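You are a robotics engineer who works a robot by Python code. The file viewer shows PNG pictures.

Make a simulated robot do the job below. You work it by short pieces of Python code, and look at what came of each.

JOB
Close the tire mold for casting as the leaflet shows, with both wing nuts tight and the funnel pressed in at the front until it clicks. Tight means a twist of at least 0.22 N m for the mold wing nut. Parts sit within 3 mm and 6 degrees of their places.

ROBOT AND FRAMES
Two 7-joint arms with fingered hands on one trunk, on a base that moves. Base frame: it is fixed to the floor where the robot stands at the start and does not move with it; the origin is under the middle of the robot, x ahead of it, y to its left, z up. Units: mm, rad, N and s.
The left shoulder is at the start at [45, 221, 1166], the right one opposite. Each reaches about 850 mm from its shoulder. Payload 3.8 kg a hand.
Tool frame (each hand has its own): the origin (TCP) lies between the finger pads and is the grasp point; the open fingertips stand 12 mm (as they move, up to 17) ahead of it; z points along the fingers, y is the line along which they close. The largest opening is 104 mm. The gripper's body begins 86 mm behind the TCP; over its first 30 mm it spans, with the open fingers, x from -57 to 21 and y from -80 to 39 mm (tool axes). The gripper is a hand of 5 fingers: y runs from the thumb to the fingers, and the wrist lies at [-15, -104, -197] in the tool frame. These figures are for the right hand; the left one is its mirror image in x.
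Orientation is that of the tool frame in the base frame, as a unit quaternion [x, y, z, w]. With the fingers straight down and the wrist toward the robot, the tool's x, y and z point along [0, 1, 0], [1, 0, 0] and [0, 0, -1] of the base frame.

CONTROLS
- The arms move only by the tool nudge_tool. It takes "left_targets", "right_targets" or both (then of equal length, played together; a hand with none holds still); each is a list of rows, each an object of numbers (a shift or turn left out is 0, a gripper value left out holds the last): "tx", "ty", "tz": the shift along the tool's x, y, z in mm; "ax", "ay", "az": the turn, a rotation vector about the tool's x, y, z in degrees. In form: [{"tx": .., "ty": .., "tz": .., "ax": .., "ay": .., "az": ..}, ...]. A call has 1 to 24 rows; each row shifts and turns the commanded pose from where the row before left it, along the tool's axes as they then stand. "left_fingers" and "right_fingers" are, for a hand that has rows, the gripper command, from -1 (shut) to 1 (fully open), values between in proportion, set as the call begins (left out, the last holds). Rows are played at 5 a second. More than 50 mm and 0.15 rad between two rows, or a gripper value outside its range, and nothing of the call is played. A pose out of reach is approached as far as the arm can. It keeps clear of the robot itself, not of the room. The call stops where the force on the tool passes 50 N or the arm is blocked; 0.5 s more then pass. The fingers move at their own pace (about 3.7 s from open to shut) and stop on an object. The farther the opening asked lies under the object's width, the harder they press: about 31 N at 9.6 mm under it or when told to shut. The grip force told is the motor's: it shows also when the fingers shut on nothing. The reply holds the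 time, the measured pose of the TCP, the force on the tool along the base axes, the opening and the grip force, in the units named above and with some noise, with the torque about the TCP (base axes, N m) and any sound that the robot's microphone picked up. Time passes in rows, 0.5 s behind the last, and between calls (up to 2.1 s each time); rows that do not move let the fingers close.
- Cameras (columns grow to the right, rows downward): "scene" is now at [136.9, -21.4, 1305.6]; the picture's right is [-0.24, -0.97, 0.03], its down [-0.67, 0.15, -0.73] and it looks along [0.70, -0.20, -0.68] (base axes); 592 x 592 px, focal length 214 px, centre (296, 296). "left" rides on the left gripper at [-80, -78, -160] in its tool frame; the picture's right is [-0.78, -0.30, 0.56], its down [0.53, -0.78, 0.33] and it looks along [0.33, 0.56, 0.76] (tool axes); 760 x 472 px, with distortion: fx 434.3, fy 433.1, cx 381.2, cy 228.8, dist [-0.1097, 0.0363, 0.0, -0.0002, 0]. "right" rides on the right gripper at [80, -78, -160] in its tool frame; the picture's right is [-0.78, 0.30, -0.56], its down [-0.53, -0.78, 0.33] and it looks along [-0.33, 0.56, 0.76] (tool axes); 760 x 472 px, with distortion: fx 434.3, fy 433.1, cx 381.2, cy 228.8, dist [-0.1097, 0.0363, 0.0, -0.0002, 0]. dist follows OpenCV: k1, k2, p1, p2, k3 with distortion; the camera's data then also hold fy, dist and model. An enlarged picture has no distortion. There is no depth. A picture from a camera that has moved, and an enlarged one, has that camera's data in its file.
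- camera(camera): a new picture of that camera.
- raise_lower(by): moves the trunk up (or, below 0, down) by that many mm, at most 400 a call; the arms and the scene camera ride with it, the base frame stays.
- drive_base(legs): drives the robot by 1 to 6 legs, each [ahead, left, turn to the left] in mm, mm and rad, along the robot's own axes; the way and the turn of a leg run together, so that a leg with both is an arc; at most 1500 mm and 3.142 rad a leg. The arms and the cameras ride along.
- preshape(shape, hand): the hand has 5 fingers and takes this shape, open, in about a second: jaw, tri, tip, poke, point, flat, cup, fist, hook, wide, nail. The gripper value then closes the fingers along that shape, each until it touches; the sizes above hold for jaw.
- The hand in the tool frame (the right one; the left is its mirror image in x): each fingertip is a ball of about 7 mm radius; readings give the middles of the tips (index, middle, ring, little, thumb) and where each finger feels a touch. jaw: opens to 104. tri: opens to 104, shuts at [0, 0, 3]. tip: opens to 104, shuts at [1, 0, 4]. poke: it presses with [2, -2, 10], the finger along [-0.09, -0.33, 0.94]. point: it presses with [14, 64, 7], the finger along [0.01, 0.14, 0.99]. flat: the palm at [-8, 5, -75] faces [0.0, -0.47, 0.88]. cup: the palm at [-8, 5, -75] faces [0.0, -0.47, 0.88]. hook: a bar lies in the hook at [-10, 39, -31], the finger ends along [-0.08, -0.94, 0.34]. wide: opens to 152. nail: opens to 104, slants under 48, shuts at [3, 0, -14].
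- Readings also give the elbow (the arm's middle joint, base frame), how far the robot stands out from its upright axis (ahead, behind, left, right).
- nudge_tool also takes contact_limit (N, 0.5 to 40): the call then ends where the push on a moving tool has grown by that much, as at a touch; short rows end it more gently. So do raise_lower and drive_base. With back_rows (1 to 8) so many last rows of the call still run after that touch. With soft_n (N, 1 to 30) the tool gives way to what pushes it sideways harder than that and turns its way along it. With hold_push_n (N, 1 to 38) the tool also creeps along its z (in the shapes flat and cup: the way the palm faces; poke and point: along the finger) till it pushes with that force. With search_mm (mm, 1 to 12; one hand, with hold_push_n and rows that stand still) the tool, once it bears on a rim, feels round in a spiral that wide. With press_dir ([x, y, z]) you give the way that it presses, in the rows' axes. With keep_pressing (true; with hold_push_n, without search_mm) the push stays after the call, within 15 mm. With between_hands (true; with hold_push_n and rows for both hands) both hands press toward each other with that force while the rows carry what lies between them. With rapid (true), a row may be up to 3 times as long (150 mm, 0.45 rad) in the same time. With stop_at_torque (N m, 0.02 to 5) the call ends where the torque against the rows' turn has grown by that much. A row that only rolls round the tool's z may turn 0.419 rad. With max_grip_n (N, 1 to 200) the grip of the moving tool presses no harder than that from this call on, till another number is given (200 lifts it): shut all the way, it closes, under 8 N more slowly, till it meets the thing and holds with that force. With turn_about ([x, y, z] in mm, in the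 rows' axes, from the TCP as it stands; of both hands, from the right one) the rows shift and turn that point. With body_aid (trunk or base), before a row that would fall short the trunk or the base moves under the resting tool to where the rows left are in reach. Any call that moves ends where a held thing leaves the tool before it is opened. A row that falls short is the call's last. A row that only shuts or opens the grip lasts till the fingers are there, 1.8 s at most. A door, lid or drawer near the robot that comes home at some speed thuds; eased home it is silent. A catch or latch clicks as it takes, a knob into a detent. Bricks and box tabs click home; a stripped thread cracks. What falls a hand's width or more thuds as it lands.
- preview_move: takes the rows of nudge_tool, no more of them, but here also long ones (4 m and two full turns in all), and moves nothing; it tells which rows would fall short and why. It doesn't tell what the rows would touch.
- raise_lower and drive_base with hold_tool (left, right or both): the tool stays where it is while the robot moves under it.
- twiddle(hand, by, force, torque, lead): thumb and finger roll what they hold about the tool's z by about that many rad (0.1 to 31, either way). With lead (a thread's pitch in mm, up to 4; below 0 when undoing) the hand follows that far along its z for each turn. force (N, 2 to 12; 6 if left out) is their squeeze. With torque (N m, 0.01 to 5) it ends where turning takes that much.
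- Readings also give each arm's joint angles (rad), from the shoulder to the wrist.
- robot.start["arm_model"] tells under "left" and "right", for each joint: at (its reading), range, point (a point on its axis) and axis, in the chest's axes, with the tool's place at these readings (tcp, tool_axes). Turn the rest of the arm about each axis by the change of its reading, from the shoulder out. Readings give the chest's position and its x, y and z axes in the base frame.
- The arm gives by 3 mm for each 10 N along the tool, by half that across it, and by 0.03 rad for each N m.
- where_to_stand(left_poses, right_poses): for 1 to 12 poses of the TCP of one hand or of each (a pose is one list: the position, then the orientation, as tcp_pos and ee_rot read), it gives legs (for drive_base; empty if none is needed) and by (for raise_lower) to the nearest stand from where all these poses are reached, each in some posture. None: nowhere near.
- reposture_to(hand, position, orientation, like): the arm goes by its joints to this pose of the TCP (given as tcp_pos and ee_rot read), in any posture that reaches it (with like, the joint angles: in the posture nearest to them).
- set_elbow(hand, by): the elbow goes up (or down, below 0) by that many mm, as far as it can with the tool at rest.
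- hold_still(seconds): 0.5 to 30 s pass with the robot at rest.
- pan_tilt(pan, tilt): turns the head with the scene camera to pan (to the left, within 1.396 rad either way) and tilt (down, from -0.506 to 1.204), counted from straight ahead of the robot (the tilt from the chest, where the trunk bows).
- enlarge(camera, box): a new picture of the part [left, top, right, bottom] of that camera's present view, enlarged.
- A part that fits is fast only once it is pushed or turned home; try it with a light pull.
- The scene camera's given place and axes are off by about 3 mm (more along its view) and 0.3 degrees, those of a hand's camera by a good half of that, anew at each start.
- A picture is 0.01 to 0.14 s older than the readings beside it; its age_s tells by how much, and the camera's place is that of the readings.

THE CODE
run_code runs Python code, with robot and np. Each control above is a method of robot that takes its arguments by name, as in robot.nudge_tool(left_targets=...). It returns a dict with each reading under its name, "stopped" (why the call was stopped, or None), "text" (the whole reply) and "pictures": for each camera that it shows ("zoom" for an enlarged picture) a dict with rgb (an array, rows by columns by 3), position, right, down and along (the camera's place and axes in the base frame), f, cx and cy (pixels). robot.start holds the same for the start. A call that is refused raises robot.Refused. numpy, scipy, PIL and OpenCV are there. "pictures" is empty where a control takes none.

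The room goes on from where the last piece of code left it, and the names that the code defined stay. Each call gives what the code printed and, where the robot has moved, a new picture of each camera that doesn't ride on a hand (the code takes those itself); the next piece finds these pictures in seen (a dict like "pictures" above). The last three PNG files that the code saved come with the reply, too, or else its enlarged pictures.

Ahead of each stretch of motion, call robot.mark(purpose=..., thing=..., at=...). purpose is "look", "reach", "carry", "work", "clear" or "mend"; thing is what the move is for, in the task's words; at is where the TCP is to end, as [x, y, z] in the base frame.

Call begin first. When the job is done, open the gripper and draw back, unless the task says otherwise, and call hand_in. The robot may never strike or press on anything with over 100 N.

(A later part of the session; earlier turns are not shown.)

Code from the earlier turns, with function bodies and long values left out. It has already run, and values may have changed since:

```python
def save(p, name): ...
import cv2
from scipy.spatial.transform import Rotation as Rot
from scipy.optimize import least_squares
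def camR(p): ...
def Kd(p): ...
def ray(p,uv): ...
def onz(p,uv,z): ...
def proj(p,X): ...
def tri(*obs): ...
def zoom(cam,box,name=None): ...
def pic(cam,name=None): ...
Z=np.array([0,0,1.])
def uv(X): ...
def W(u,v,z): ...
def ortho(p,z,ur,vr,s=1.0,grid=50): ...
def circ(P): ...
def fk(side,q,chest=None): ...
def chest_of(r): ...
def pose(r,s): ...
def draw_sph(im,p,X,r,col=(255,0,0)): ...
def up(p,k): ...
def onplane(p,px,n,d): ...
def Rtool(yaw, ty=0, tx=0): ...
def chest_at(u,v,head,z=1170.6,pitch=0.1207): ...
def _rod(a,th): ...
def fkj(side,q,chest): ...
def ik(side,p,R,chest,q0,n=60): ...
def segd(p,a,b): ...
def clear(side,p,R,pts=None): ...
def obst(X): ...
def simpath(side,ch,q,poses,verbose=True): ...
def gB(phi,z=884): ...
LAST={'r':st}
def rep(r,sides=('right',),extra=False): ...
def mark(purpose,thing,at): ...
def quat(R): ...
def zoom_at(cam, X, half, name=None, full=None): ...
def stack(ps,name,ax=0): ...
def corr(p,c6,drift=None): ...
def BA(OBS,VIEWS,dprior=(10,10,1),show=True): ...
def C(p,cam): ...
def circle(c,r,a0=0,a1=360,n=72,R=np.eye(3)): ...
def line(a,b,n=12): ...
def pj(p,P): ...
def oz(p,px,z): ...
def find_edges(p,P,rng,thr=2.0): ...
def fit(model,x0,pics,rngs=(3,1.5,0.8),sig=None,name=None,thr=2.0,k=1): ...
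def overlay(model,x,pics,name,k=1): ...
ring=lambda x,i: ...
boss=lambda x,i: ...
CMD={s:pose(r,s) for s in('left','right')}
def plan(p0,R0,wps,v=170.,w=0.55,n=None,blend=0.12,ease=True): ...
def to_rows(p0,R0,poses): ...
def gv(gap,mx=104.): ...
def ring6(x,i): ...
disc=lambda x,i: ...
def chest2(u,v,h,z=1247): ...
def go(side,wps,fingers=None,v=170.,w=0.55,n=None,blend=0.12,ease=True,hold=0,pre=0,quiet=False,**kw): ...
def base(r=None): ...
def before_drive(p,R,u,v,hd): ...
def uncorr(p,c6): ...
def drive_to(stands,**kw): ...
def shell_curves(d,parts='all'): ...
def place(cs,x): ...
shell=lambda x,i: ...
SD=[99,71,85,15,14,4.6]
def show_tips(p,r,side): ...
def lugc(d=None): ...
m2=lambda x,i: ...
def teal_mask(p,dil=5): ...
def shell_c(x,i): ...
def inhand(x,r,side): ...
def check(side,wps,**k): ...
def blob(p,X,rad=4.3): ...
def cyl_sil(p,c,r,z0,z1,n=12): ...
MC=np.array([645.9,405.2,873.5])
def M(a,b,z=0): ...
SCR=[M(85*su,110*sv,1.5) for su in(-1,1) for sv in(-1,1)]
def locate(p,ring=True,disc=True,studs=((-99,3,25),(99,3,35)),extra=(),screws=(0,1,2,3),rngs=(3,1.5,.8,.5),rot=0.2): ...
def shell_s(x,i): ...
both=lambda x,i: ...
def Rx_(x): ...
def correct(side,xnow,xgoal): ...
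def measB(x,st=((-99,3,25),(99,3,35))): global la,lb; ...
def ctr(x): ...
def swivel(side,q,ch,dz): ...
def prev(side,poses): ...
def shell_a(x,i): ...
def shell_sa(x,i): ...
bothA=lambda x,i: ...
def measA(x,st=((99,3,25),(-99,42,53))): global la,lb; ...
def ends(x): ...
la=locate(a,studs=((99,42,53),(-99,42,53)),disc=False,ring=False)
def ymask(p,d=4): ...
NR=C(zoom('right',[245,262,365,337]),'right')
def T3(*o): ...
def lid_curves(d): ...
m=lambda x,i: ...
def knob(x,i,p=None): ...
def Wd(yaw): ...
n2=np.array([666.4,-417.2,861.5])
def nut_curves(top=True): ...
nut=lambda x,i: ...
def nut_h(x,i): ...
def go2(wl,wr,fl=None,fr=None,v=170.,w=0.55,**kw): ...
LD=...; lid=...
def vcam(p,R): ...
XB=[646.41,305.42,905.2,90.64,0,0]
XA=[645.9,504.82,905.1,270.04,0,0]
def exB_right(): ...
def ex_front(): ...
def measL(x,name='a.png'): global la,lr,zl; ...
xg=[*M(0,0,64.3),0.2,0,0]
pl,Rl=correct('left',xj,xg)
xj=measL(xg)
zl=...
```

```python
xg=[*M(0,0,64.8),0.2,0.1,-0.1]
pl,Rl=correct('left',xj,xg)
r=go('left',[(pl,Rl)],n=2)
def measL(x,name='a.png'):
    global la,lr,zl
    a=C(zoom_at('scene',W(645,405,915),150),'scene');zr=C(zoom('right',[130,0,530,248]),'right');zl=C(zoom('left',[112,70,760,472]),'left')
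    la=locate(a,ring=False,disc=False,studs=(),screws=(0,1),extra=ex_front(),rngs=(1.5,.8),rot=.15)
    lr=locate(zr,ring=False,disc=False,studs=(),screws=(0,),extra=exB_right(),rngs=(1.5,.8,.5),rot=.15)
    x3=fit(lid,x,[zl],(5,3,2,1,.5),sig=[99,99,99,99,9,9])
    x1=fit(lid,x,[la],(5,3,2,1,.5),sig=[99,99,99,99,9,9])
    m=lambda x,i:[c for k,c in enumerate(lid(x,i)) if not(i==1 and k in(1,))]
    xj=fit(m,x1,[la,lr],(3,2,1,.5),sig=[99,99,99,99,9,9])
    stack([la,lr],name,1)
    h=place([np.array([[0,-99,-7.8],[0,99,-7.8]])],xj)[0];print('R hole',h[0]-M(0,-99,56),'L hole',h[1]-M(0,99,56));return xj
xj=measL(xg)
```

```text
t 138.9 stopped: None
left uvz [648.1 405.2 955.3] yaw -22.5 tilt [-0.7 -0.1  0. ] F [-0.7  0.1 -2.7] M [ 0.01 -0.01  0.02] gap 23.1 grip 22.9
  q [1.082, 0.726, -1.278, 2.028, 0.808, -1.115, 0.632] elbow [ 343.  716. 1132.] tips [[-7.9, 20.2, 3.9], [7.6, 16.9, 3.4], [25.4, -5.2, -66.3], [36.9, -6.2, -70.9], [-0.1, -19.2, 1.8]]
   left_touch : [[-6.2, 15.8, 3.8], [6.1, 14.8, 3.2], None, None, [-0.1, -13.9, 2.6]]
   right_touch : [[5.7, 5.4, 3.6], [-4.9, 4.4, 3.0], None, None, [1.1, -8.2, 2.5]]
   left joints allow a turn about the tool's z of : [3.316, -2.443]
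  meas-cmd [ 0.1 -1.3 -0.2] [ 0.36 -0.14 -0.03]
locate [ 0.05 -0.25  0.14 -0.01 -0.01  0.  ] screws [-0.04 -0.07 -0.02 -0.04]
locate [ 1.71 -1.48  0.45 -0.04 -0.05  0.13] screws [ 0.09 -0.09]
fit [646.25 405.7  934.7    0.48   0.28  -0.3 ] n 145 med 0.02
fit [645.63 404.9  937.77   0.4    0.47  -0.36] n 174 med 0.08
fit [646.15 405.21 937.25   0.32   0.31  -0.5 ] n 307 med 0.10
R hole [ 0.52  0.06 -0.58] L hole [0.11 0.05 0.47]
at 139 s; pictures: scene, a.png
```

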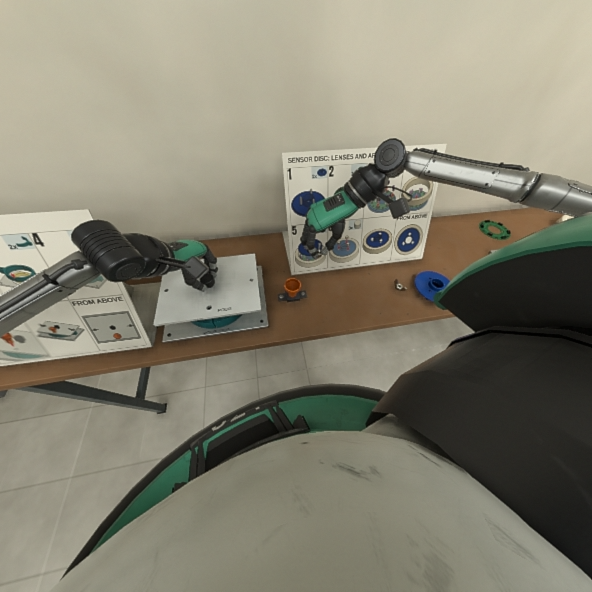

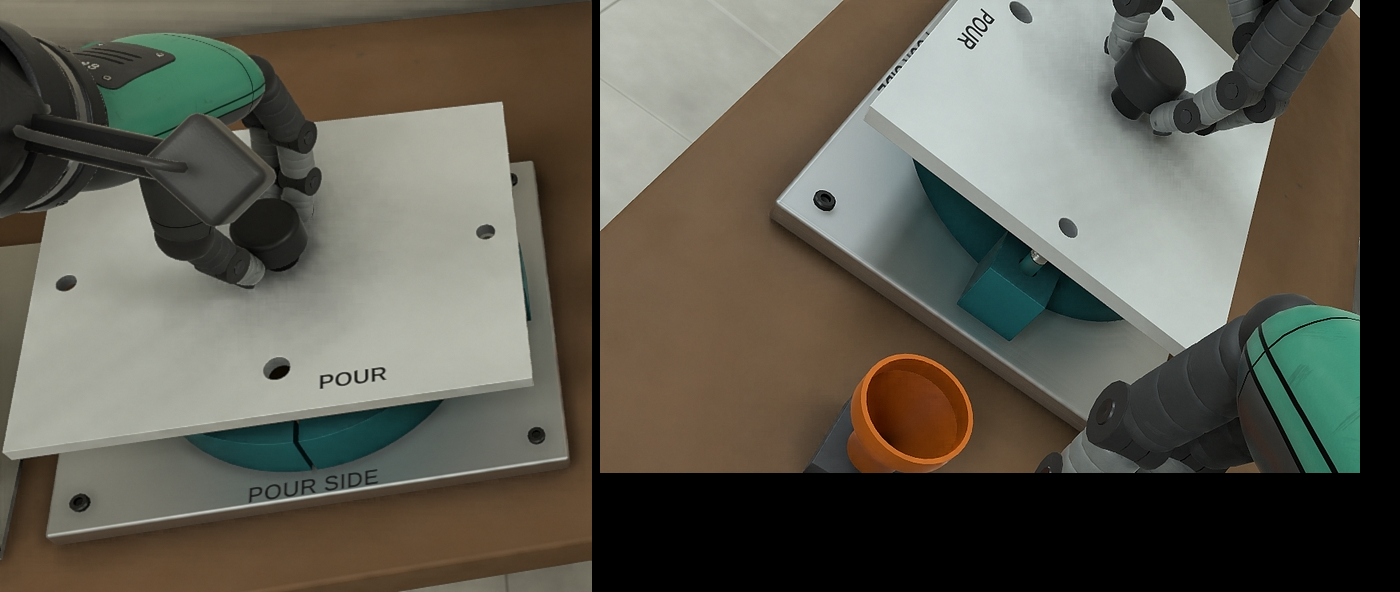

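```python
pl,Rl=correct('left',xj,[*M(0,0,58),0.25,0.1,-0.25])
r=go('left',[(pl,Rl,8),(pl-20*Z,Rl,14)],contact_limit=5,blend=0.05)
xj=measL([*MC[:2],r['left_tcp_pos'][2]-17.5,0.2,0,0])
```

```text
t 141.8 stopped: stopped in row 12 (left hand): the force on the tool changed by as much as was asked; the commanded pose now lies on the row's line, as far along as the tool got
left uvz [649.4 406.9 934.3] yaw -22.4 tilt [-0.3 -0.8  0. ] F [ 0.6 -1.2 -1.4] M [-0.04 -0.01  0.01] gap 23.8 grip 23.9
  q [1.045, 0.723, -1.29, 2.0, 0.784, -1.079, 0.625] elbow [ 340.  710. 1121.] tips [[-7.9, 20.2, 3.9], [9.1, 18.1, 3.7], [25.4, -5.2, -66.3], [36.9, -6.2, -70.9], [0.9, -19.3, 2.5]]
   left_touch : [[-6.9, 15.8, 4.3], [7.2, 12.9, 3.1], None, None, [-0.2, -15.4, 3.3]]
   right_touch : [[5.3, 5.7, 3.9], [-6.6, 5.3, 3.1], None, None, [0.5, -8.9, 3.0]]
   left joints allow a turn about the tool's z of : [3.316, -2.443]
   stopped in row 12 (left hand) : the force on the tool changed by as much as was asked; the commanded pose now lies on the row's line, as far along as the tool got
  meas-cmd [1.6 0.3 0. ] [0.13 0.29 0.19]
locate [ 0.11 -0.28  0.04 -0.01 -0.01  0.  ] screws [-0.03 -0.07 -0.02 -0.03]
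locate [ 1.75 -1.38  0.55 -0.04 -0.04  0.15] screws [ 0.07 -0.09]
fit [645.79 404.84 916.11  -0.29  -2.09   0.07] n 143 med 0.07
fit [640.16 403.82 921.83  -0.6   -2.97  -0.95] n 161 med 0.11
fit [642.04 404.01 920.42  -0.42  -2.6   -2.32] n 259 med 0.19
R hole [ -4.71  -1.44 -12.4 ] L hole [ -2.38  -1.64 -21.32]
at 142 s; pictures: scene, a.png
```

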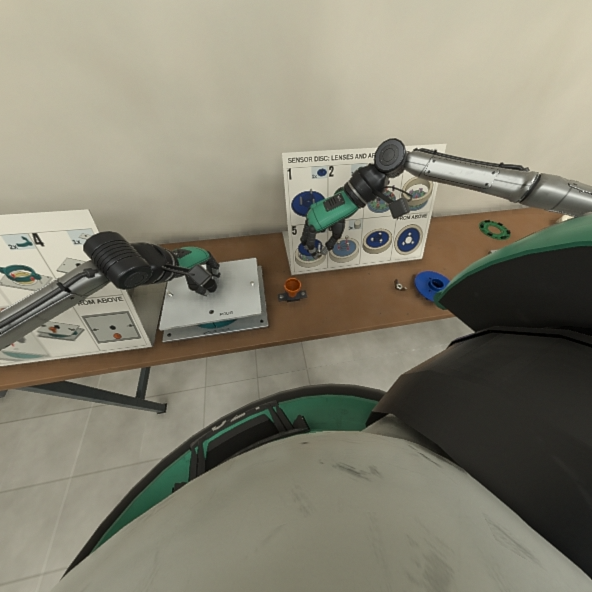

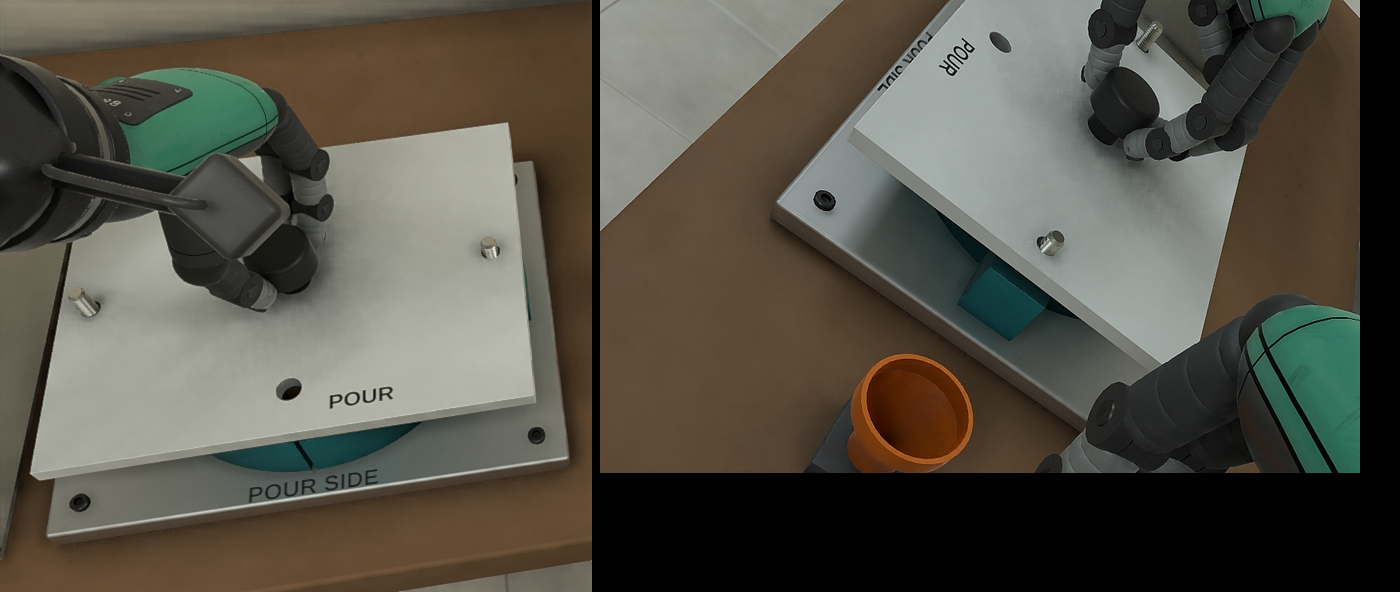

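```python
p0,R0=CMD['left'];R1_=Rot.from_euler('z',0.9,degrees=True).as_matrix()@R0
r=go('left',[(p0+W(0.7,-0.3,-0.3),R1_,1.5),(p0+W(0.4,-0.3,-6),R1_,7)],contact_limit=6,blend=0.05)
def measL(x,name='a.png'):
    global la,lr,zl
    a=C(zoom_at('scene',W(645,405,915),150),'scene');zr=C(zoom('right',[130,0,530,248]),'right');zl=C(zoom('left',[112,70,760,472]),'left')
    la=locate(a,ring=False,disc=False,studs=(),screws=(0,1),rngs=(),rot=.15)
    lr=locate(zr,ring=False,disc=False,studs=(),screws=(0,),extra=exB_right()[2:4],rngs=(1.5,.8,.5),rot=.15)
    x3=fit(lid,x,[zl],(5,3,2,1,.5),sig=[99,99,99,99,9,9])
    x1=fit(lid,x3,[la],(5,3,2,1,.5),sig=[99,99,99,99,9,9])
    m=lambda x,i:[c for k,c in enumerate(lid(x,i)) if not(i==1 and k in(1,))]
    xj=fit(m,x1,[la,lr],(3,2,1,.5),sig=[99,99,99,99,9,9])
    stack([la,lr],name,1);return xj
xj=measL([*MC[:2],r['left_tcp_pos'][2]-17.5,0.2,0,0])
```

```text
t 143.7 stopped: stopped in row 7 (left hand): the force on the tool changed by as much as was asked; the commanded pose now lies on the row's line, as far along as the tool got
left uvz [648.3 405.7 932.1] yaw -21.9 tilt [-0.3 -0.9  0. ] F [ 0.4  0.3 -3.2] M [0.04 0.02 0.  ] gap 23.7 grip 23.8
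  q [1.042, 0.719, -1.29, 1.998, 0.777, -1.084, 0.634] elbow [ 340.  711. 1122.] tips [[-8.8, 20.2, 2.9], [9.1, 18.1, 3.7], [25.4, -5.2, -66.3], [36.9, -6.2, -70.9], [0.9, -19.3, 2.5]]
   left_touch : [[-6.5, 15.9, 3.6], [6.6, 13.2, 2.8], None, None, [0.1, -15.0, 1.9]]
   right_touch : [[4.7, 5.7, 4.8], [-6.0, 5.2, 3.2], None, None, [0.5, -9.4, 2.9]]
   left joints allow a turn about the tool's z of : [3.316, -2.443]
   stopped in row 7 (left hand) : the force on the tool changed by as much as was asked; the commanded pose now lies on the row's line, as far along as the tool got
  meas-cmd [-0.1 -0.6  0. ] [-0.04  0.3  -0.25]
locate [-0.06 -0.3   0.13  0.01 -0.   -0.01] screws [-0. -0.  0.  0.]
locate [ 1.66 -1.44  0.52 -0.    0.    0.06] screws [ 0.03 -0.03]
fit [645.92 403.7  914.33  -0.15  -1.06   0.58] n 141 med 0.09
fit [640.61 404.37 920.18  -0.51  -1.81  -0.48] n 156 med 0.09
fit [642.16 404.59 919.24  -0.3   -1.48  -1.71] n 248 med 0.17
at 144 s; pictures: scene, a.png
```

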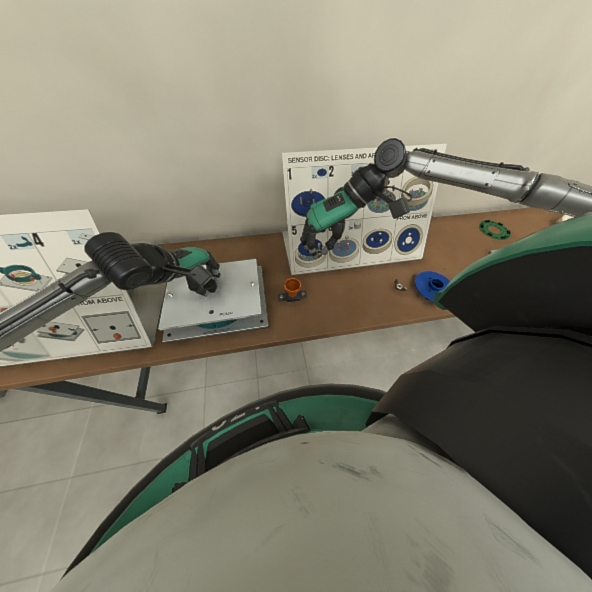

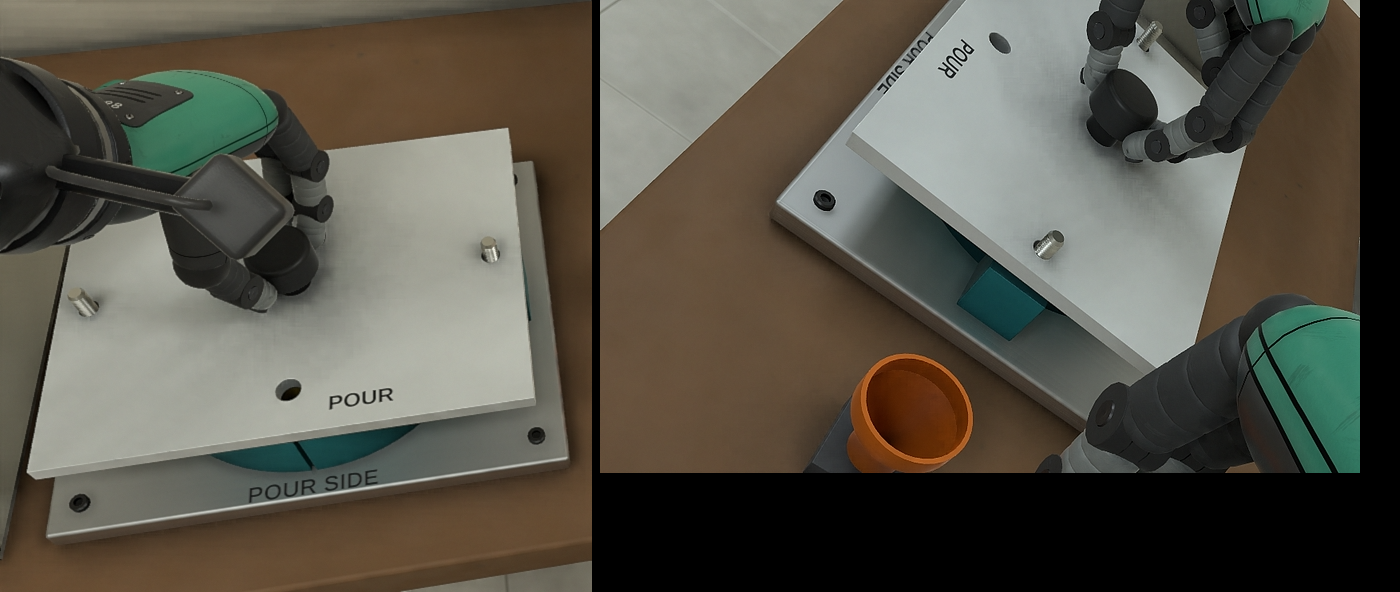

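```python
def measL(x,name='a.png'):
    global la,lr,zl
    a=C(zoom_at('scene',W(645,405,915),150),'scene');zr=C(zoom('right',[130,0,530,248]),'right')
    la=locate(a,ring=False,disc=False,studs=(),screws=(0,1),rngs=(),rot=.15)
    lr=locate(zr,ring=False,disc=False,studs=((-99,46,54),),screws=(0,),extra=exB_right()[2:4],rngs=(1.5,.8,.5),rot=.15)
    m=lambda x,i:place([lid_curves(LD)[k] for k in(0,2,3,6)]+([lid_curves(LD)[1][:12],line([-87,-114,-8],[-87,114,-8],30)] if i==0 else [line([-87,-114,-8],[87,-114,-8],24)]),x)
    xj=fit(m,x,[la,lr],(2,1.5,1,.5),sig=[2,2,99,99,9,9])
    overlay(m,xj,[la,lr],name,1.3);print('top at studs R,L',place([np.array([[0,-99,0],[0,99,0.]])],xj)[0][:,2]);return xj
xj=measL([*MC[:2],916.7,0,-1,0.4])
z1=C(zoom_at('right',W(*M(0,-99,40)),28),'right');z2=C(zoom_at('left',W(*M(0,99,45)),22),'left');z3=C(zoom_at('left',W(*M(0,-99,45)),22),'left');stack([z1,z2],'b.png',1)
```

```text
locate [-0.06 -0.3   0.13  0.01 -0.   -0.01] screws [-0. -0.  0.  0.]
locate [ 1.46 -1.71  1.   -0.01  0.02  0.02] screws [ 0.01 -0.02]
fit [645.89 405.08 916.44  -0.25  -1.43   0.64] n 261 med 0.10
top at studs R,L [918.91 913.97]
at 144 s; pictures: a.png, b.png
```

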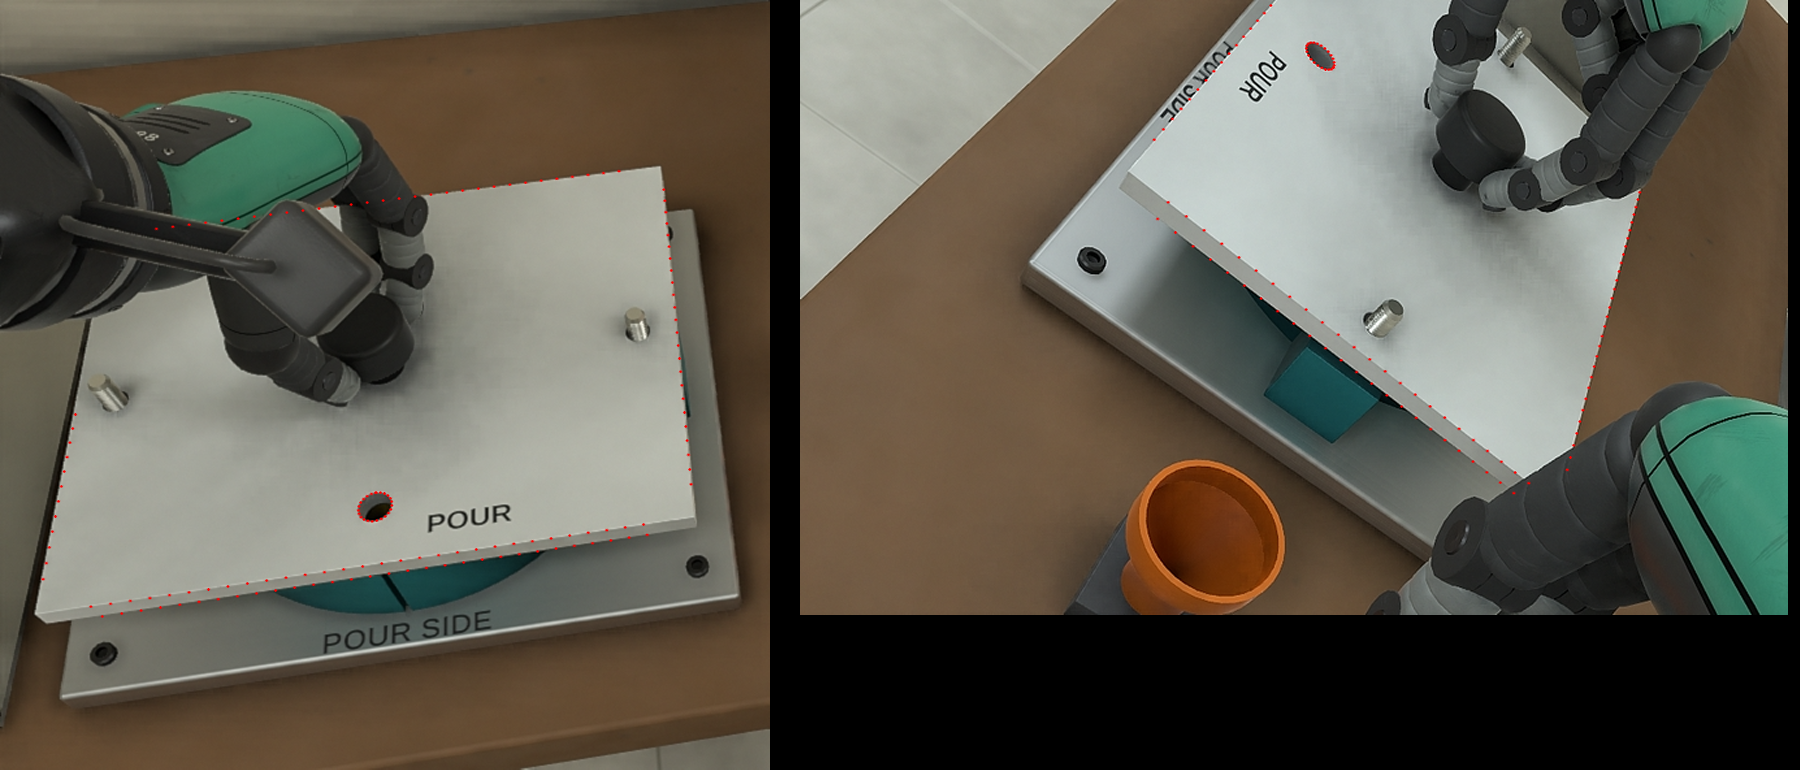

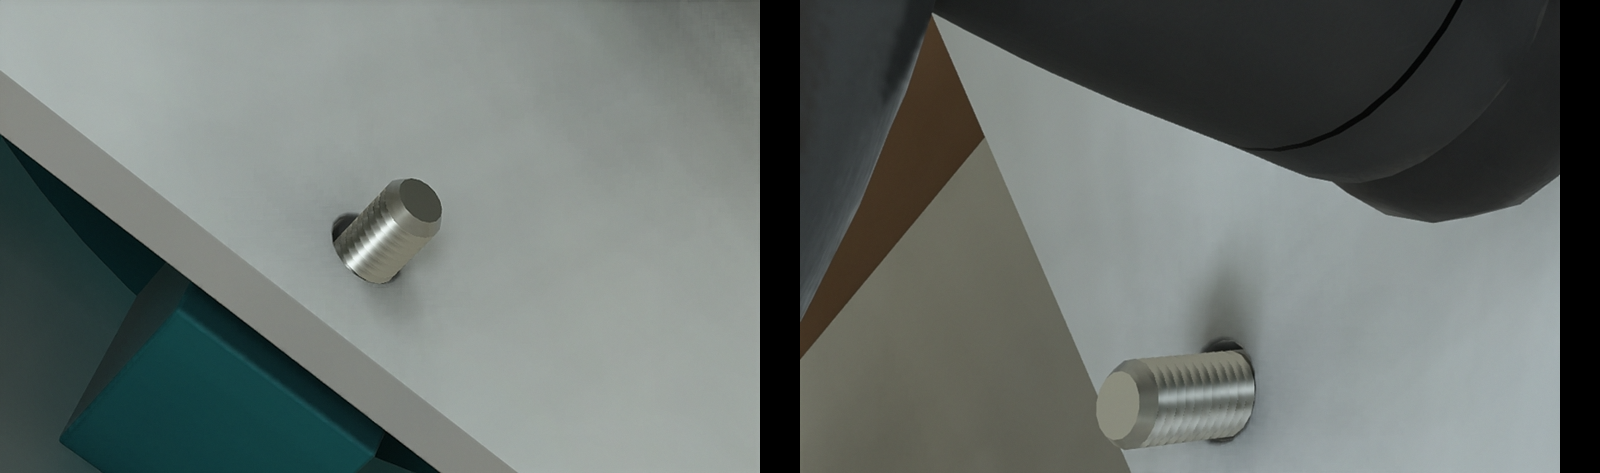

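```python
pl,Rl=correct('left',xj,[*MC[:2],912.3,0.4,-0.4,0.2])
r=go('left',[(pl,Rl,6)],hold=2)
xj=measL([*MC[:2],913.5,0.1,-0.2,0])
```

```text
t 145.2 stopped: None
left uvz [648.2 405.7 930.4] yaw -21.4 tilt [-0.6  0.4 -0. ] F [-0.2 -0.3 -1.7] M [-0.01  0.02  0.01] gap 23.7 grip 24.3
  q [1.037, 0.71, -1.299, 2.002, 0.737, -1.094, 0.654] elbow [ 340.  709. 1118.] tips [[-8.8, 20.2, 2.9], [9.1, 18.1, 3.7], [25.4, -5.2, -66.3], [36.9, -6.2, -70.9], [0.9, -19.3, 2.5]]
   left_mean force : [0.12, -0.24, -1.96]
   left_touch : [[-6.2, 16.3, 4.1], [6.9, 12.3, 3.2], None, None, [0.4, -15.7, 2.2]]
   right_mean force : [0.27, -0.31, -0.26]
   right_touch : [[5.0, 6.6, 4.0], [-6.0, 4.9, 3.3], None, None, [-0.1, -8.8, 2.6]]
   left joints allow a turn about the tool's z of : [3.316, -2.443]
  meas-cmd [-0.1 -0.5  2.4] [ 0.02  0.03 -0.38]
locate [-0.03 -0.32  0.06  0.   -0.   -0.01] screws [-0. -0.  0.  0.]
locate [ 1.45 -1.85  0.93 -0.01  0.02  0.02] screws [ 0.01 -0.02]
fit [646.22 404.92 913.5    0.25  -0.29  -0.02] n 261 med 0.09
top at studs R,L [914. 913.]
at 145 s; pictures: scene, a.png
```

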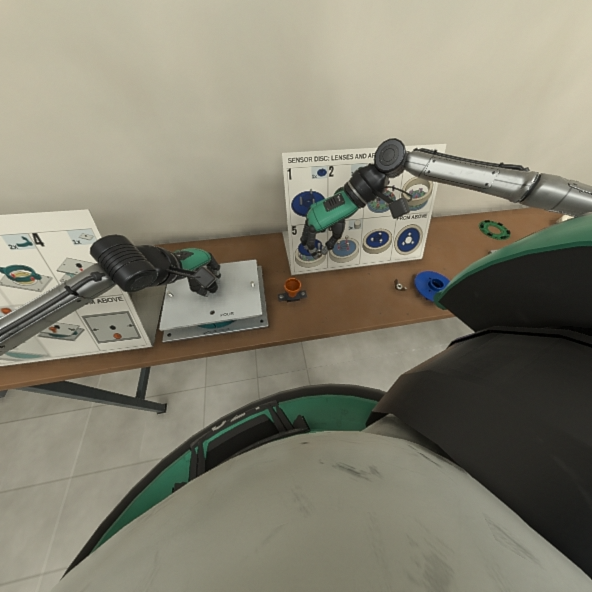

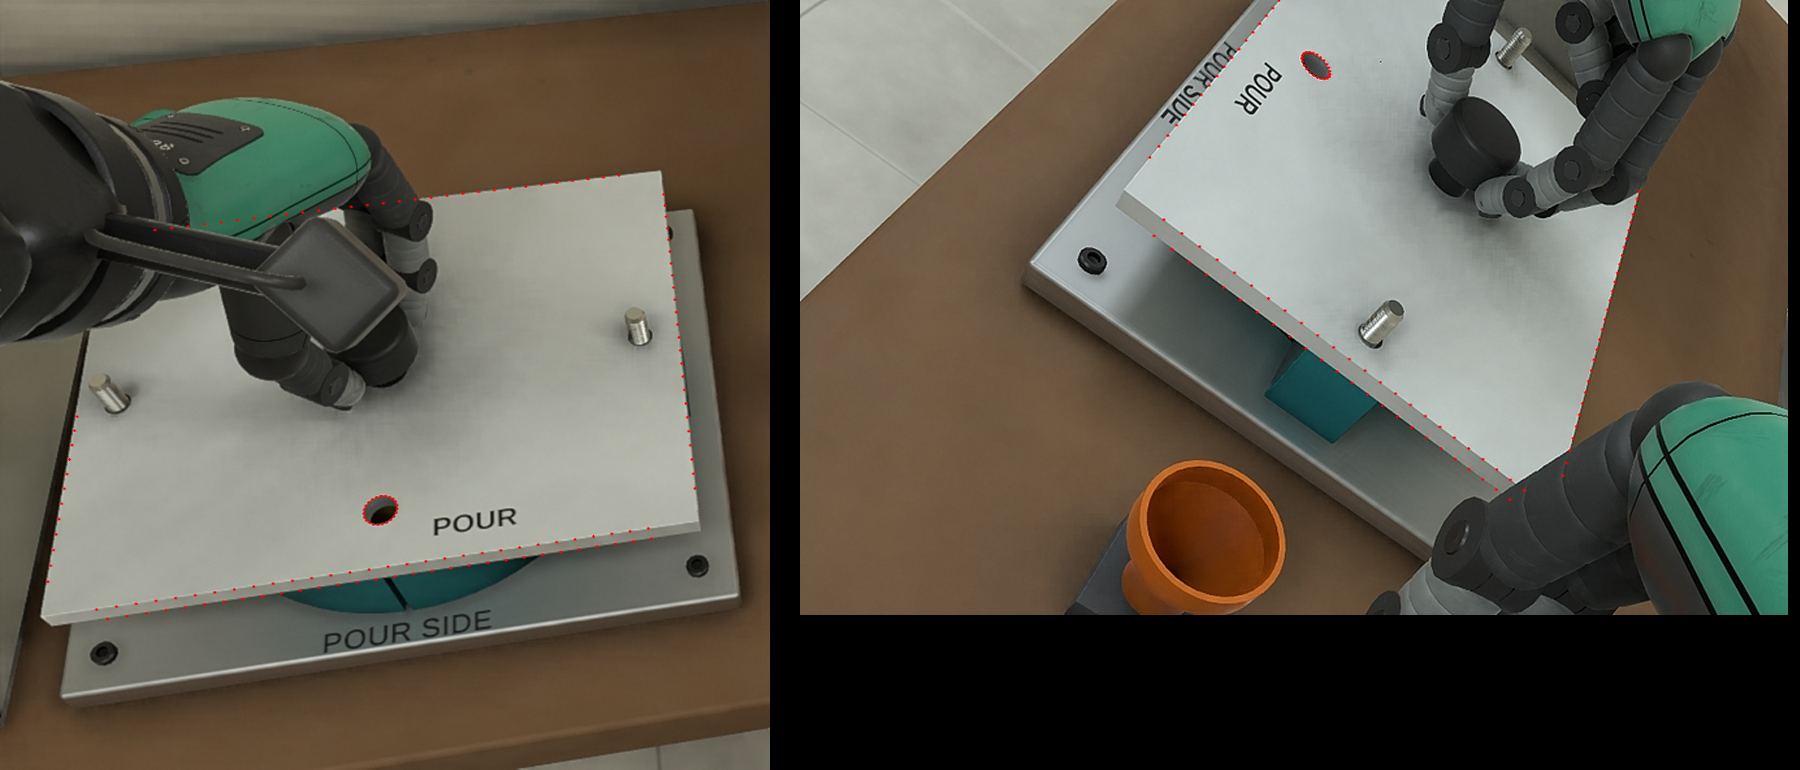

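```python
Lb0=pic('left');t,R=pose(LAST['r'],'left');RcL=R.T@camR(Lb0)
def vcamL(p,R):
    q=dict(Lb0);q['position']=p+R@np.array([-80,-78,-160.]);q['right'],q['down'],q['along']=(R@RcL).T;return q
P=np.array([M(0,-99,56),M(0,99,56),M(-63,0,50),SCR[0],SCR[1]])
ch=chest_of(LAST['r']);qL=np.array(LAST['r']['left_joint angles'])
for c in [((520,680,1020),-55,0,-15),((520,680,1040),-45,0,-20),((500,660,1030),-40,10,-20),((500,660,1030),-40,-15,-15),((510,680,1030),-30,-20,-15)]:
    p=W(*c[0]);R=Rtool(*c[1:]);q=vcamL(p,R);print(c,uv(q['position']).round(),pj(q,P).round().tolist())
    simpath('left',ch,qL,[('up',W(640,410,990),Rtool(-22)),('mid',W(520,560,1030),Rtool(-35)),('park',p,R)])
```

```text
((520, 680, 1020), -55, 0, -15) [ 388.  730. 1154.] [[461.0, 30.0], [411.0, 165.0], [495.0, 77.0], [553.0, 36.0], [517.0, 197.0]]
   up 0.000 [ 1.13  0.74 -1.23  2.08  0.88 -1.2   0.63] elbow [ 344.  717. 1142.] (76, 'fl2', 'leaf1') [(77, 'palm', 'leaf1'), (85, 'fl2', 'leaf1'), (90, 'k4', 'leaf1')]
   mid 0.000 [ 1.06  1.53 -1.07  2.36  1.55 -0.9  -0.06] elbow [ 150.  782. 1236.] (34, 'f4', 'leaf1') [(82, 'f4', 'leaf1'), (83, 'f1', 'leaf1'), (87, 'k4', 'leaf1')]
   park 0.000 [ 1.03  1.63 -1.18  1.87  2.45 -0.99 -1.35] elbow [ 124.  777. 1249.] (78, 'f4', 'leaf1') [(78, 'f4', 'leaf1'), (90, 'k4', 'leaf1'), (97, 'f1', 'leaf1')]
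((520, 680, 1040), -45, 0, -20) [ 373.  714. 1164.] [[540.0, 39.0], [468.0, 174.0], [567.0, 94.0], [637.0, 53.0], [572.0, 222.0]]
   up 0.000 [ 1.13  0.74 -1.23  2.08  0.88 -1.2   0.63] elbow [ 344.  717. 1142.] (76, 'fl2', 'leaf1') [(77, 'palm', 'leaf1'), (85, 'fl2', 'leaf1'), (90, 'k4', 'leaf1')]
   mid 0.000 [ 1.06  1.53 -1.07  2.36  1.55 -0.9  -0.06] elbow [ 150.  782. 1236.] (34, 'f4', 'leaf1') [(82, 'f4', 'leaf1'), (83, 'f1', 'leaf1'), (87, 'k4', 'leaf1')]
   park 0.000 [ 1.11  1.75 -1.27  1.97  2.56 -0.82 -1.33] elbow [  95.  769. 1264.] (84, 'f4', 'leaf1') [(93, 'f4', 'leaf1'), (105, 'f1', 'leaf1'), (108, 'k4', 'leaf1')]
((500, 660, 1030), -40, 10, -20) [ 337.  665. 1138.] [[542.0, -0.0], [466.0, 159.0], [565.0, 62.0], [651.0, 0.0], [574.0, 201.0]]
   up 0.000 [ 1.13  0.74 -1.23  2.08  0.88 -1.2   0.63] elbow [ 344.  717. 1142.] (76, 'fl2', 'leaf1') [(77, 'palm', 'leaf1'), (85, 'fl2', 'leaf1'), (90, 'k4', 'leaf1')]
   mid 0.000 [ 1.06  1.53 -1.07  2.36  1.55 -0.9  -0.06] elbow [ 150.  782. 1236.] (34, 'f4', 'leaf1') [(82, 'f4', 'leaf1'), (83, 'f1', 'leaf1'), (87, 'k4', 'leaf1')]
   park 0.000 [ 1.22  1.91 -1.46  2.23  2.46 -0.55 -1.37] elbow [  51.  749. 1276.] (87, 'f1', 'leaf1') [(117, 'f4', 'leaf1'), (119, 'f1', 'leaf1'), (135, 'k4', 'leaf1')]
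((500, 660, 1030), -40, -15, -15) [ 383.  702. 1180.] [[519.0, 58.0], [420.0, 175.0], [531.0, 122.0], [603.0, 98.0], [505.0, 245.0]]
   up 0.000 [ 1.13  0.74 -1.23  2.08  0.88 -1.2   0.63] elbow [ 344.  717. 1142.] (76, 'fl2', 'leaf1') [(77, 'palm', 'leaf1'), (85, 'fl2', 'leaf1'), (90, 'k4', 'leaf1')]
   mid 0.000 [ 1.06  1.53 -1.07  2.36  1.55 -0.9  -0.06] elbow [ 150.  782. 1236.] (34, 'f4', 'leaf1') [(82, 'f4', 'leaf1'), (83, 'f1', 'leaf1'), (87, 'k4', 'leaf1')]
   park 0.000 [ 1.05  1.72 -1.23  1.97  2.5  -0.89 -1.03] elbow [ 102.  771. 1262.] (84, 'f4', 'leaf1') [(95, 'f4', 'leaf1'), (101, 'k4', 'leaf1'), (107, 'f1', 'leaf1')]
((510, 680, 1030), -30, -20, -15) [ 394.  713. 1184.] [[594.0, 62.0], [473.0, 163.0], [596.0, 130.0], [673.0, 118.0], [546.0, 249.0]]
   up 0.000 [ 1.13  0.74 -1.23  2.08  0.88 -1.2   0.63] elbow [ 344.  717. 1142.] (76, 'fl2', 'leaf1') [(77, 'palm', 'leaf1'), (85, 'fl2', 'leaf1'), (90, 'k4', 'leaf1')]
   mid 0.000 [ 1.06  1.53 -1.07  2.36  1.55 -0.9  -0.06] elbow [ 150.  782. 1236.] (34, 'f4', 'leaf1') [(82, 'f4', 'leaf1'), (83, 'f1', 'leaf1'), (87, 'k4', 'leaf1')]
   park 0.000 [ 1.06  1.74 -1.26  1.93  2.53 -0.83 -0.92] elbow [  99.  770. 1263.] (83, 'f1', 'leaf1') [(89, 'f4', 'leaf1'), (94, 'f1', 'leaf1'), (95, 'k4', 'leaf1')]
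at 145 s; pictures: none, as the robot has not moved
```

```python
p0,R0=CMD['left'];PARKL=(W(505,670,1030),Rtool(-45,-10,-17))
wl=[(p0+45*Z,R0,90),(W(540,455,1020),Rtool(-28,0,-4)),PARKL]
if check('left',wl):
    mark('clear','lid',PARKL[0])
    r=go('left',wl,fingers=gv(52),pre=1,max_grip_n=200)
xLid=measL([*MC[:2],913.3,0.2,0,0])
zl=C(zoom('left',[330,10,730,258]),'left');save(zl,'b.png')
FU1=C(zoom_at('right',W(632,205,895),50),'right');FU2=C(zoom_at('scene',W(632,205,895),50),'scene');N1d=C(zoom_at('scene',W(611,-100,870),40),'scene')
zb=C(zoom('right',[290,240,480,358]),'right');stack([FU1,zb],'c.png',1)
```

```text
rows 14 max step 33.4 mm 0.061 rad ik 0.001 [ 1.03  1.71 -1.21  1.93  2.54 -0.92 -1.18] [(('f4', 'leaf1'), 72), (('k4', 'leaf1'), 73), (('palm', 'leaf1'), 73), (('fl2', 'leaf1'), 76)]
every row is in reach
t 149.7 stopped: None
left uvz [ 505.2  671.2 1033.8] yaw -41.9 tilt [-16.6 -10.5   1.5] F [-0.5 -0.   0.7] M [ 0.   -0.01  0.  ] gap 52.4 grip 0.0
  q [0.988, 1.716, -1.161, 1.934, 2.546, -0.927, -1.182] elbow [ 107.  773. 1263.] tips [[-9.3, 32.9, 4.0], [8.7, 33.2, 2.8], [25.1, -7.2, -56.1], [35.9, -9.3, -61.8], [0.2, -34.0, 3.1]]
   right_touch : [[4.3, 5.9, 3.4], [-6.2, 5.2, 3.0], None, None, [1.2, -9.2, 2.7]]
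   left joints allow a turn about the tool's z of : [2.443, -0.873]
  meas-cmd [0.2 1.2 3.8] [-0.    0.12  0.05]
locate [-0.02 -0.3   0.07  0.01 -0.   -0.02] screws [-0. -0.  0.  0.]
locate [ 1.63 -1.63  0.44 -0.    0.02  0.03] screws [ 0.02 -0.02]
fit [646.13 404.91 913.62   0.28  -0.21  -0.06] n 267 med 0.09
top at studs R,L [913.98 913.27]
at 150 s; pictures: scene, a.png, b.png, c.png
```

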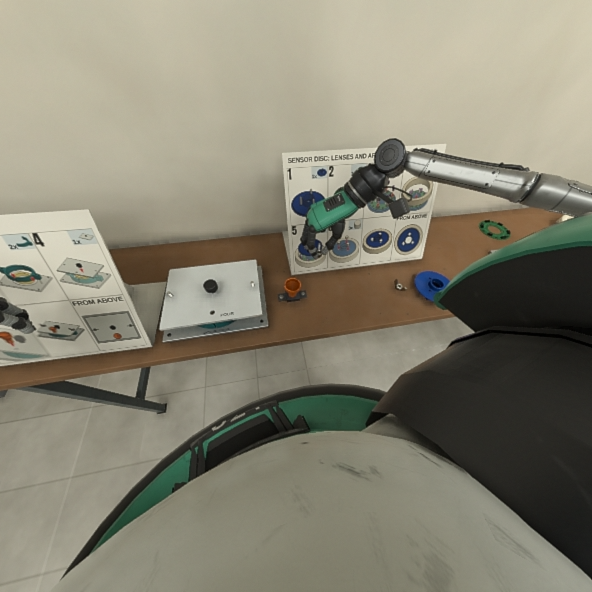

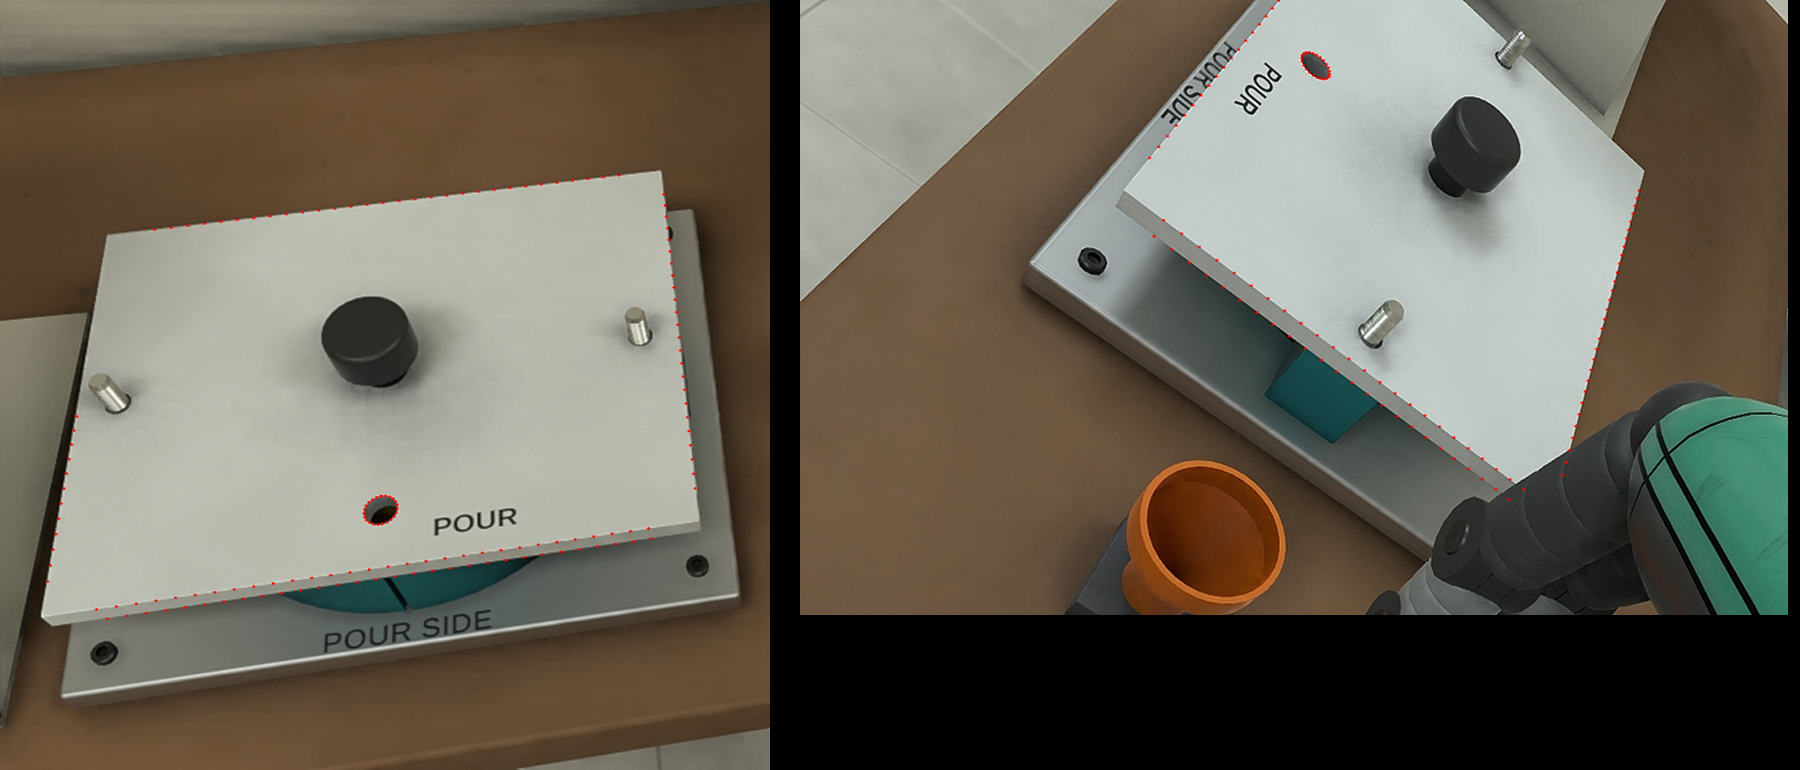

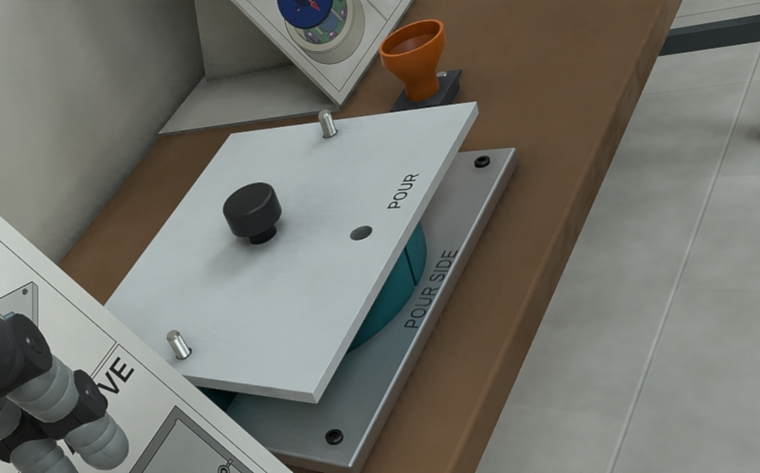

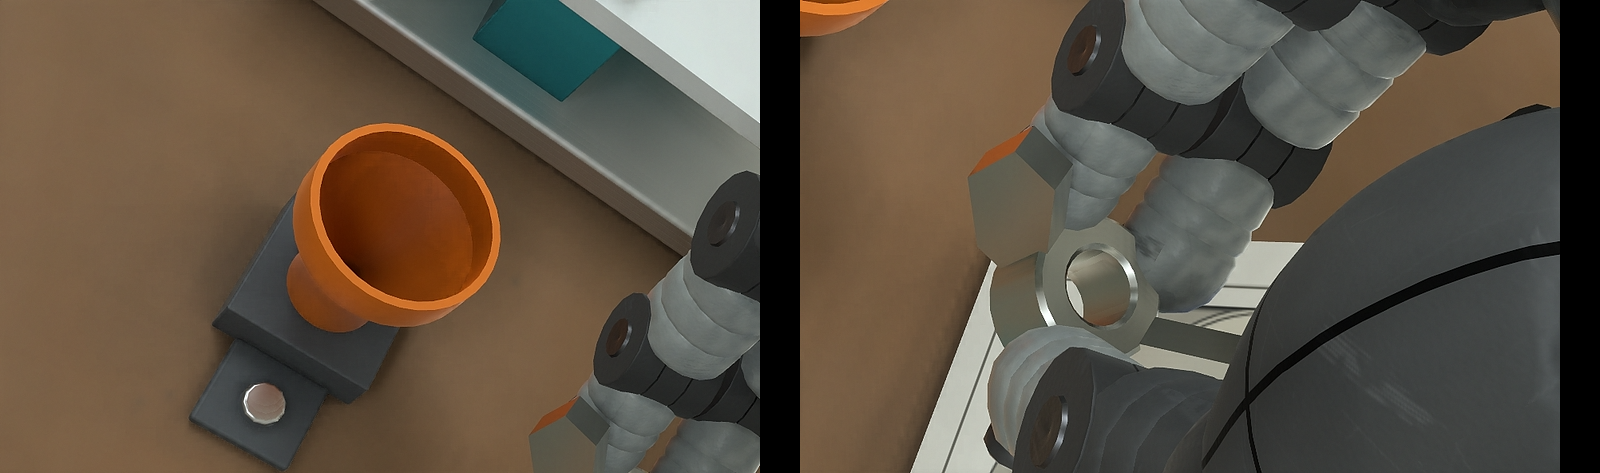

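```python
def pnp(obs,x0,sig=(9,9,9,99,20,20)):
    x0=np.array(x0,float)
    def f(x):
        res=[]
        for p,P,px in obs:
            X=place([np.array([P],float)],x)[0];res.append((pj(p,X)[0]-px)*((W(*X[0])-p['position'])@p['along'])/p['f']/0.2)
        return np.r_[np.concatenate(res),(x-x0)/np.array(sig)]
    s=least_squares(f,x0);print('pnp',s.x,(np.linalg.norm(s.fun[:-6].reshape(-1,2),axis=1)*.2).round(2));return s.x
NP=dict(fo=(20,-2,19.7),no=(20,2,19.7),ni=(14,2,19.7),fi=(14,-2,19.7),nl=(20,2,10.6),nb=(12,2,1),c=(0,0,10.5),r_f=(-7.7,-2,10.6),r_n=(-7.7,2,10.6),o_no=(-20,2,19.7),o_fo=(-20,-2,19.7),o_ni=(-14,2,19.7),o_fi=(-14,-2,19.7))
pnp([(NR,NP[k],v) for k,v in dict(fo=(333,97),no=(311,113),ni=(338,152),fi=(361,134),nl=(280,131),nb=(286,194),c=(380,246),r_n=(404,303),r_f=(425,283),o_no=(493,365),o_fo=(514,346)).items()],[*n2,65,0,0])
t,R=pose(LAST['r'],'right')
xn=pnp([(zb,NP[k],(v[0]-800,v[1])) for k,v in dict(fo=(1033,127),no=(1016,150),ni=(1055,190),fi=(1073,168),nl=(968,177),nb=(975,243),c=(1101,286),r_f=(1158,313),r_n=(1140,345)).items()],[*(uv(t)-[0,0,12]),90+90-24,0,0],sig=(3,3,1.5,99,20,20))
offN,RNo=inhand(xn,LAST['r'],'right');print(offN)
```

```text
pnp [ 665.24 -416.33  864.13   65.82    1.35    0.65] [0.06 0.1  0.04 0.09 0.12 0.23 0.12 0.21 0.08 0.07 0.1 ]
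pnp [667.21 133.1  975.18 166.76  -1.02   2.49] [0.07 0.29 0.16 0.31 0.34 0.21 0.24 0.43 0.29]
[ 2.28 -0.94 10.1 ]
at 150 s; pictures: none, as the robot has not moved
```

```python
offN=np.array([0.4,-0.6,12.0])
def nutpose(stud,zb_,yaw,off=None,tx=-2.5,ty=0):
    R=Rtool(yaw,ty,tx);return W(stud[0],stud[1],zb_)-R@(offN if off is None else off),R
SR=M(0,-99)+[-0.5,-0.8,0]
p1,R1_=nutpose(SR,933.5,135)
wr=[(W(655,240,975),Rtool(120,0,-2.5)),(p1+10*Z,R1_),(p1,R1_,30)]
prev('right',[w[:2] for w in wr]+[nutpose(SR,928,y) for y in (135,110,85,60,35,10,-5,-15)])
if check('right',wr,v=120):
    mark('carry','wing nut',p1-5*Z)
    r=go('right',wr,v=120)
def views(X,name='a.png',h=(30,25,22),ov=None):
    global va,vl,vr
    va=C(zoom_at('scene',W(*X),h[0]),'scene');vl=C(zoom_at('left',W(*X),h[1]),'left');vr=C(zoom_at('right',W(*X),h[2]),'right')
    ims=[crop(p,X,hh) for p,hh in zip((va,vl,vr),h)]
    if ov is not None: overlay(ov[0],ov[1],ims,name)
    else: stack(ims,name,1)
    return ims
def crop(p,X,half,n=600):
    c=pj(p,X)[0];k=n/2/(half*p['f']/((W(*X)-p['position'])@p['along']));q={a:b for a,b in p.items() if a[0]!='_'}
    A=np.array([[k,0,n/2-.5-k*(c[0]-.5)],[0,k,n/2-.5-k*(c[1]-.5)]]);q['rgb']=cv2.warpAffine(p['rgb'],A,(n,n),flags=cv2.INTER_CUBIC)
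    q['f']=p['f']*k;q['cx']=(p['cx']-c[0])*k+n/2;q['cy']=(p['cy']-c[1])*k+n/2;return q
V3=views(M(0,-99,60),h=(30,30,25))
```

```text
every row is in reach
rows 11 max step 22.2 mm 0.103 rad ik 0.001 [ 1.05  0.68 -1.1   1.59  1.8  -1.46 -1.3 ] [(('f4', 'leaf2'), 59), (('wrist', 'leaf2'), 63), (('k4', 'leaf2'), 71), (('palm', 'leaf2'), 74)]
every row is in reach
t 152.3 stopped: None
right uvz [647.6 304.6 945.6] yaw 135.1 tilt [-2.6  0.4 -0. ] F [-0.2  1.2  0.1] M [-0.04 -0.02 -0.01] gap 9.3 grip 9.0
  q [1.044, 0.684, -1.101, 1.599, 1.799, -1.468, -1.306] elbow [ 554.  -38. 1124.] tips [[8.0, 8.7, 4.1], [-8.3, 9.5, 3.3], [-25.2, -4.1, -66.4], [-37.1, -5.0, -70.4], [-0.1, -14.3, 3.0]]
   right_touch : [[6.1, 5.8, 4.1], [-5.9, 4.3, 3.2], None, None, [1.5, -8.7, 2.8]]
   right joints allow a turn about the tool's z of : [3.665, -2.094]
  meas-cmd [ 1.7 -1.1  0.1] [-0.2   0.33  0.17]
at 152 s; pictures: scene, a.png
```

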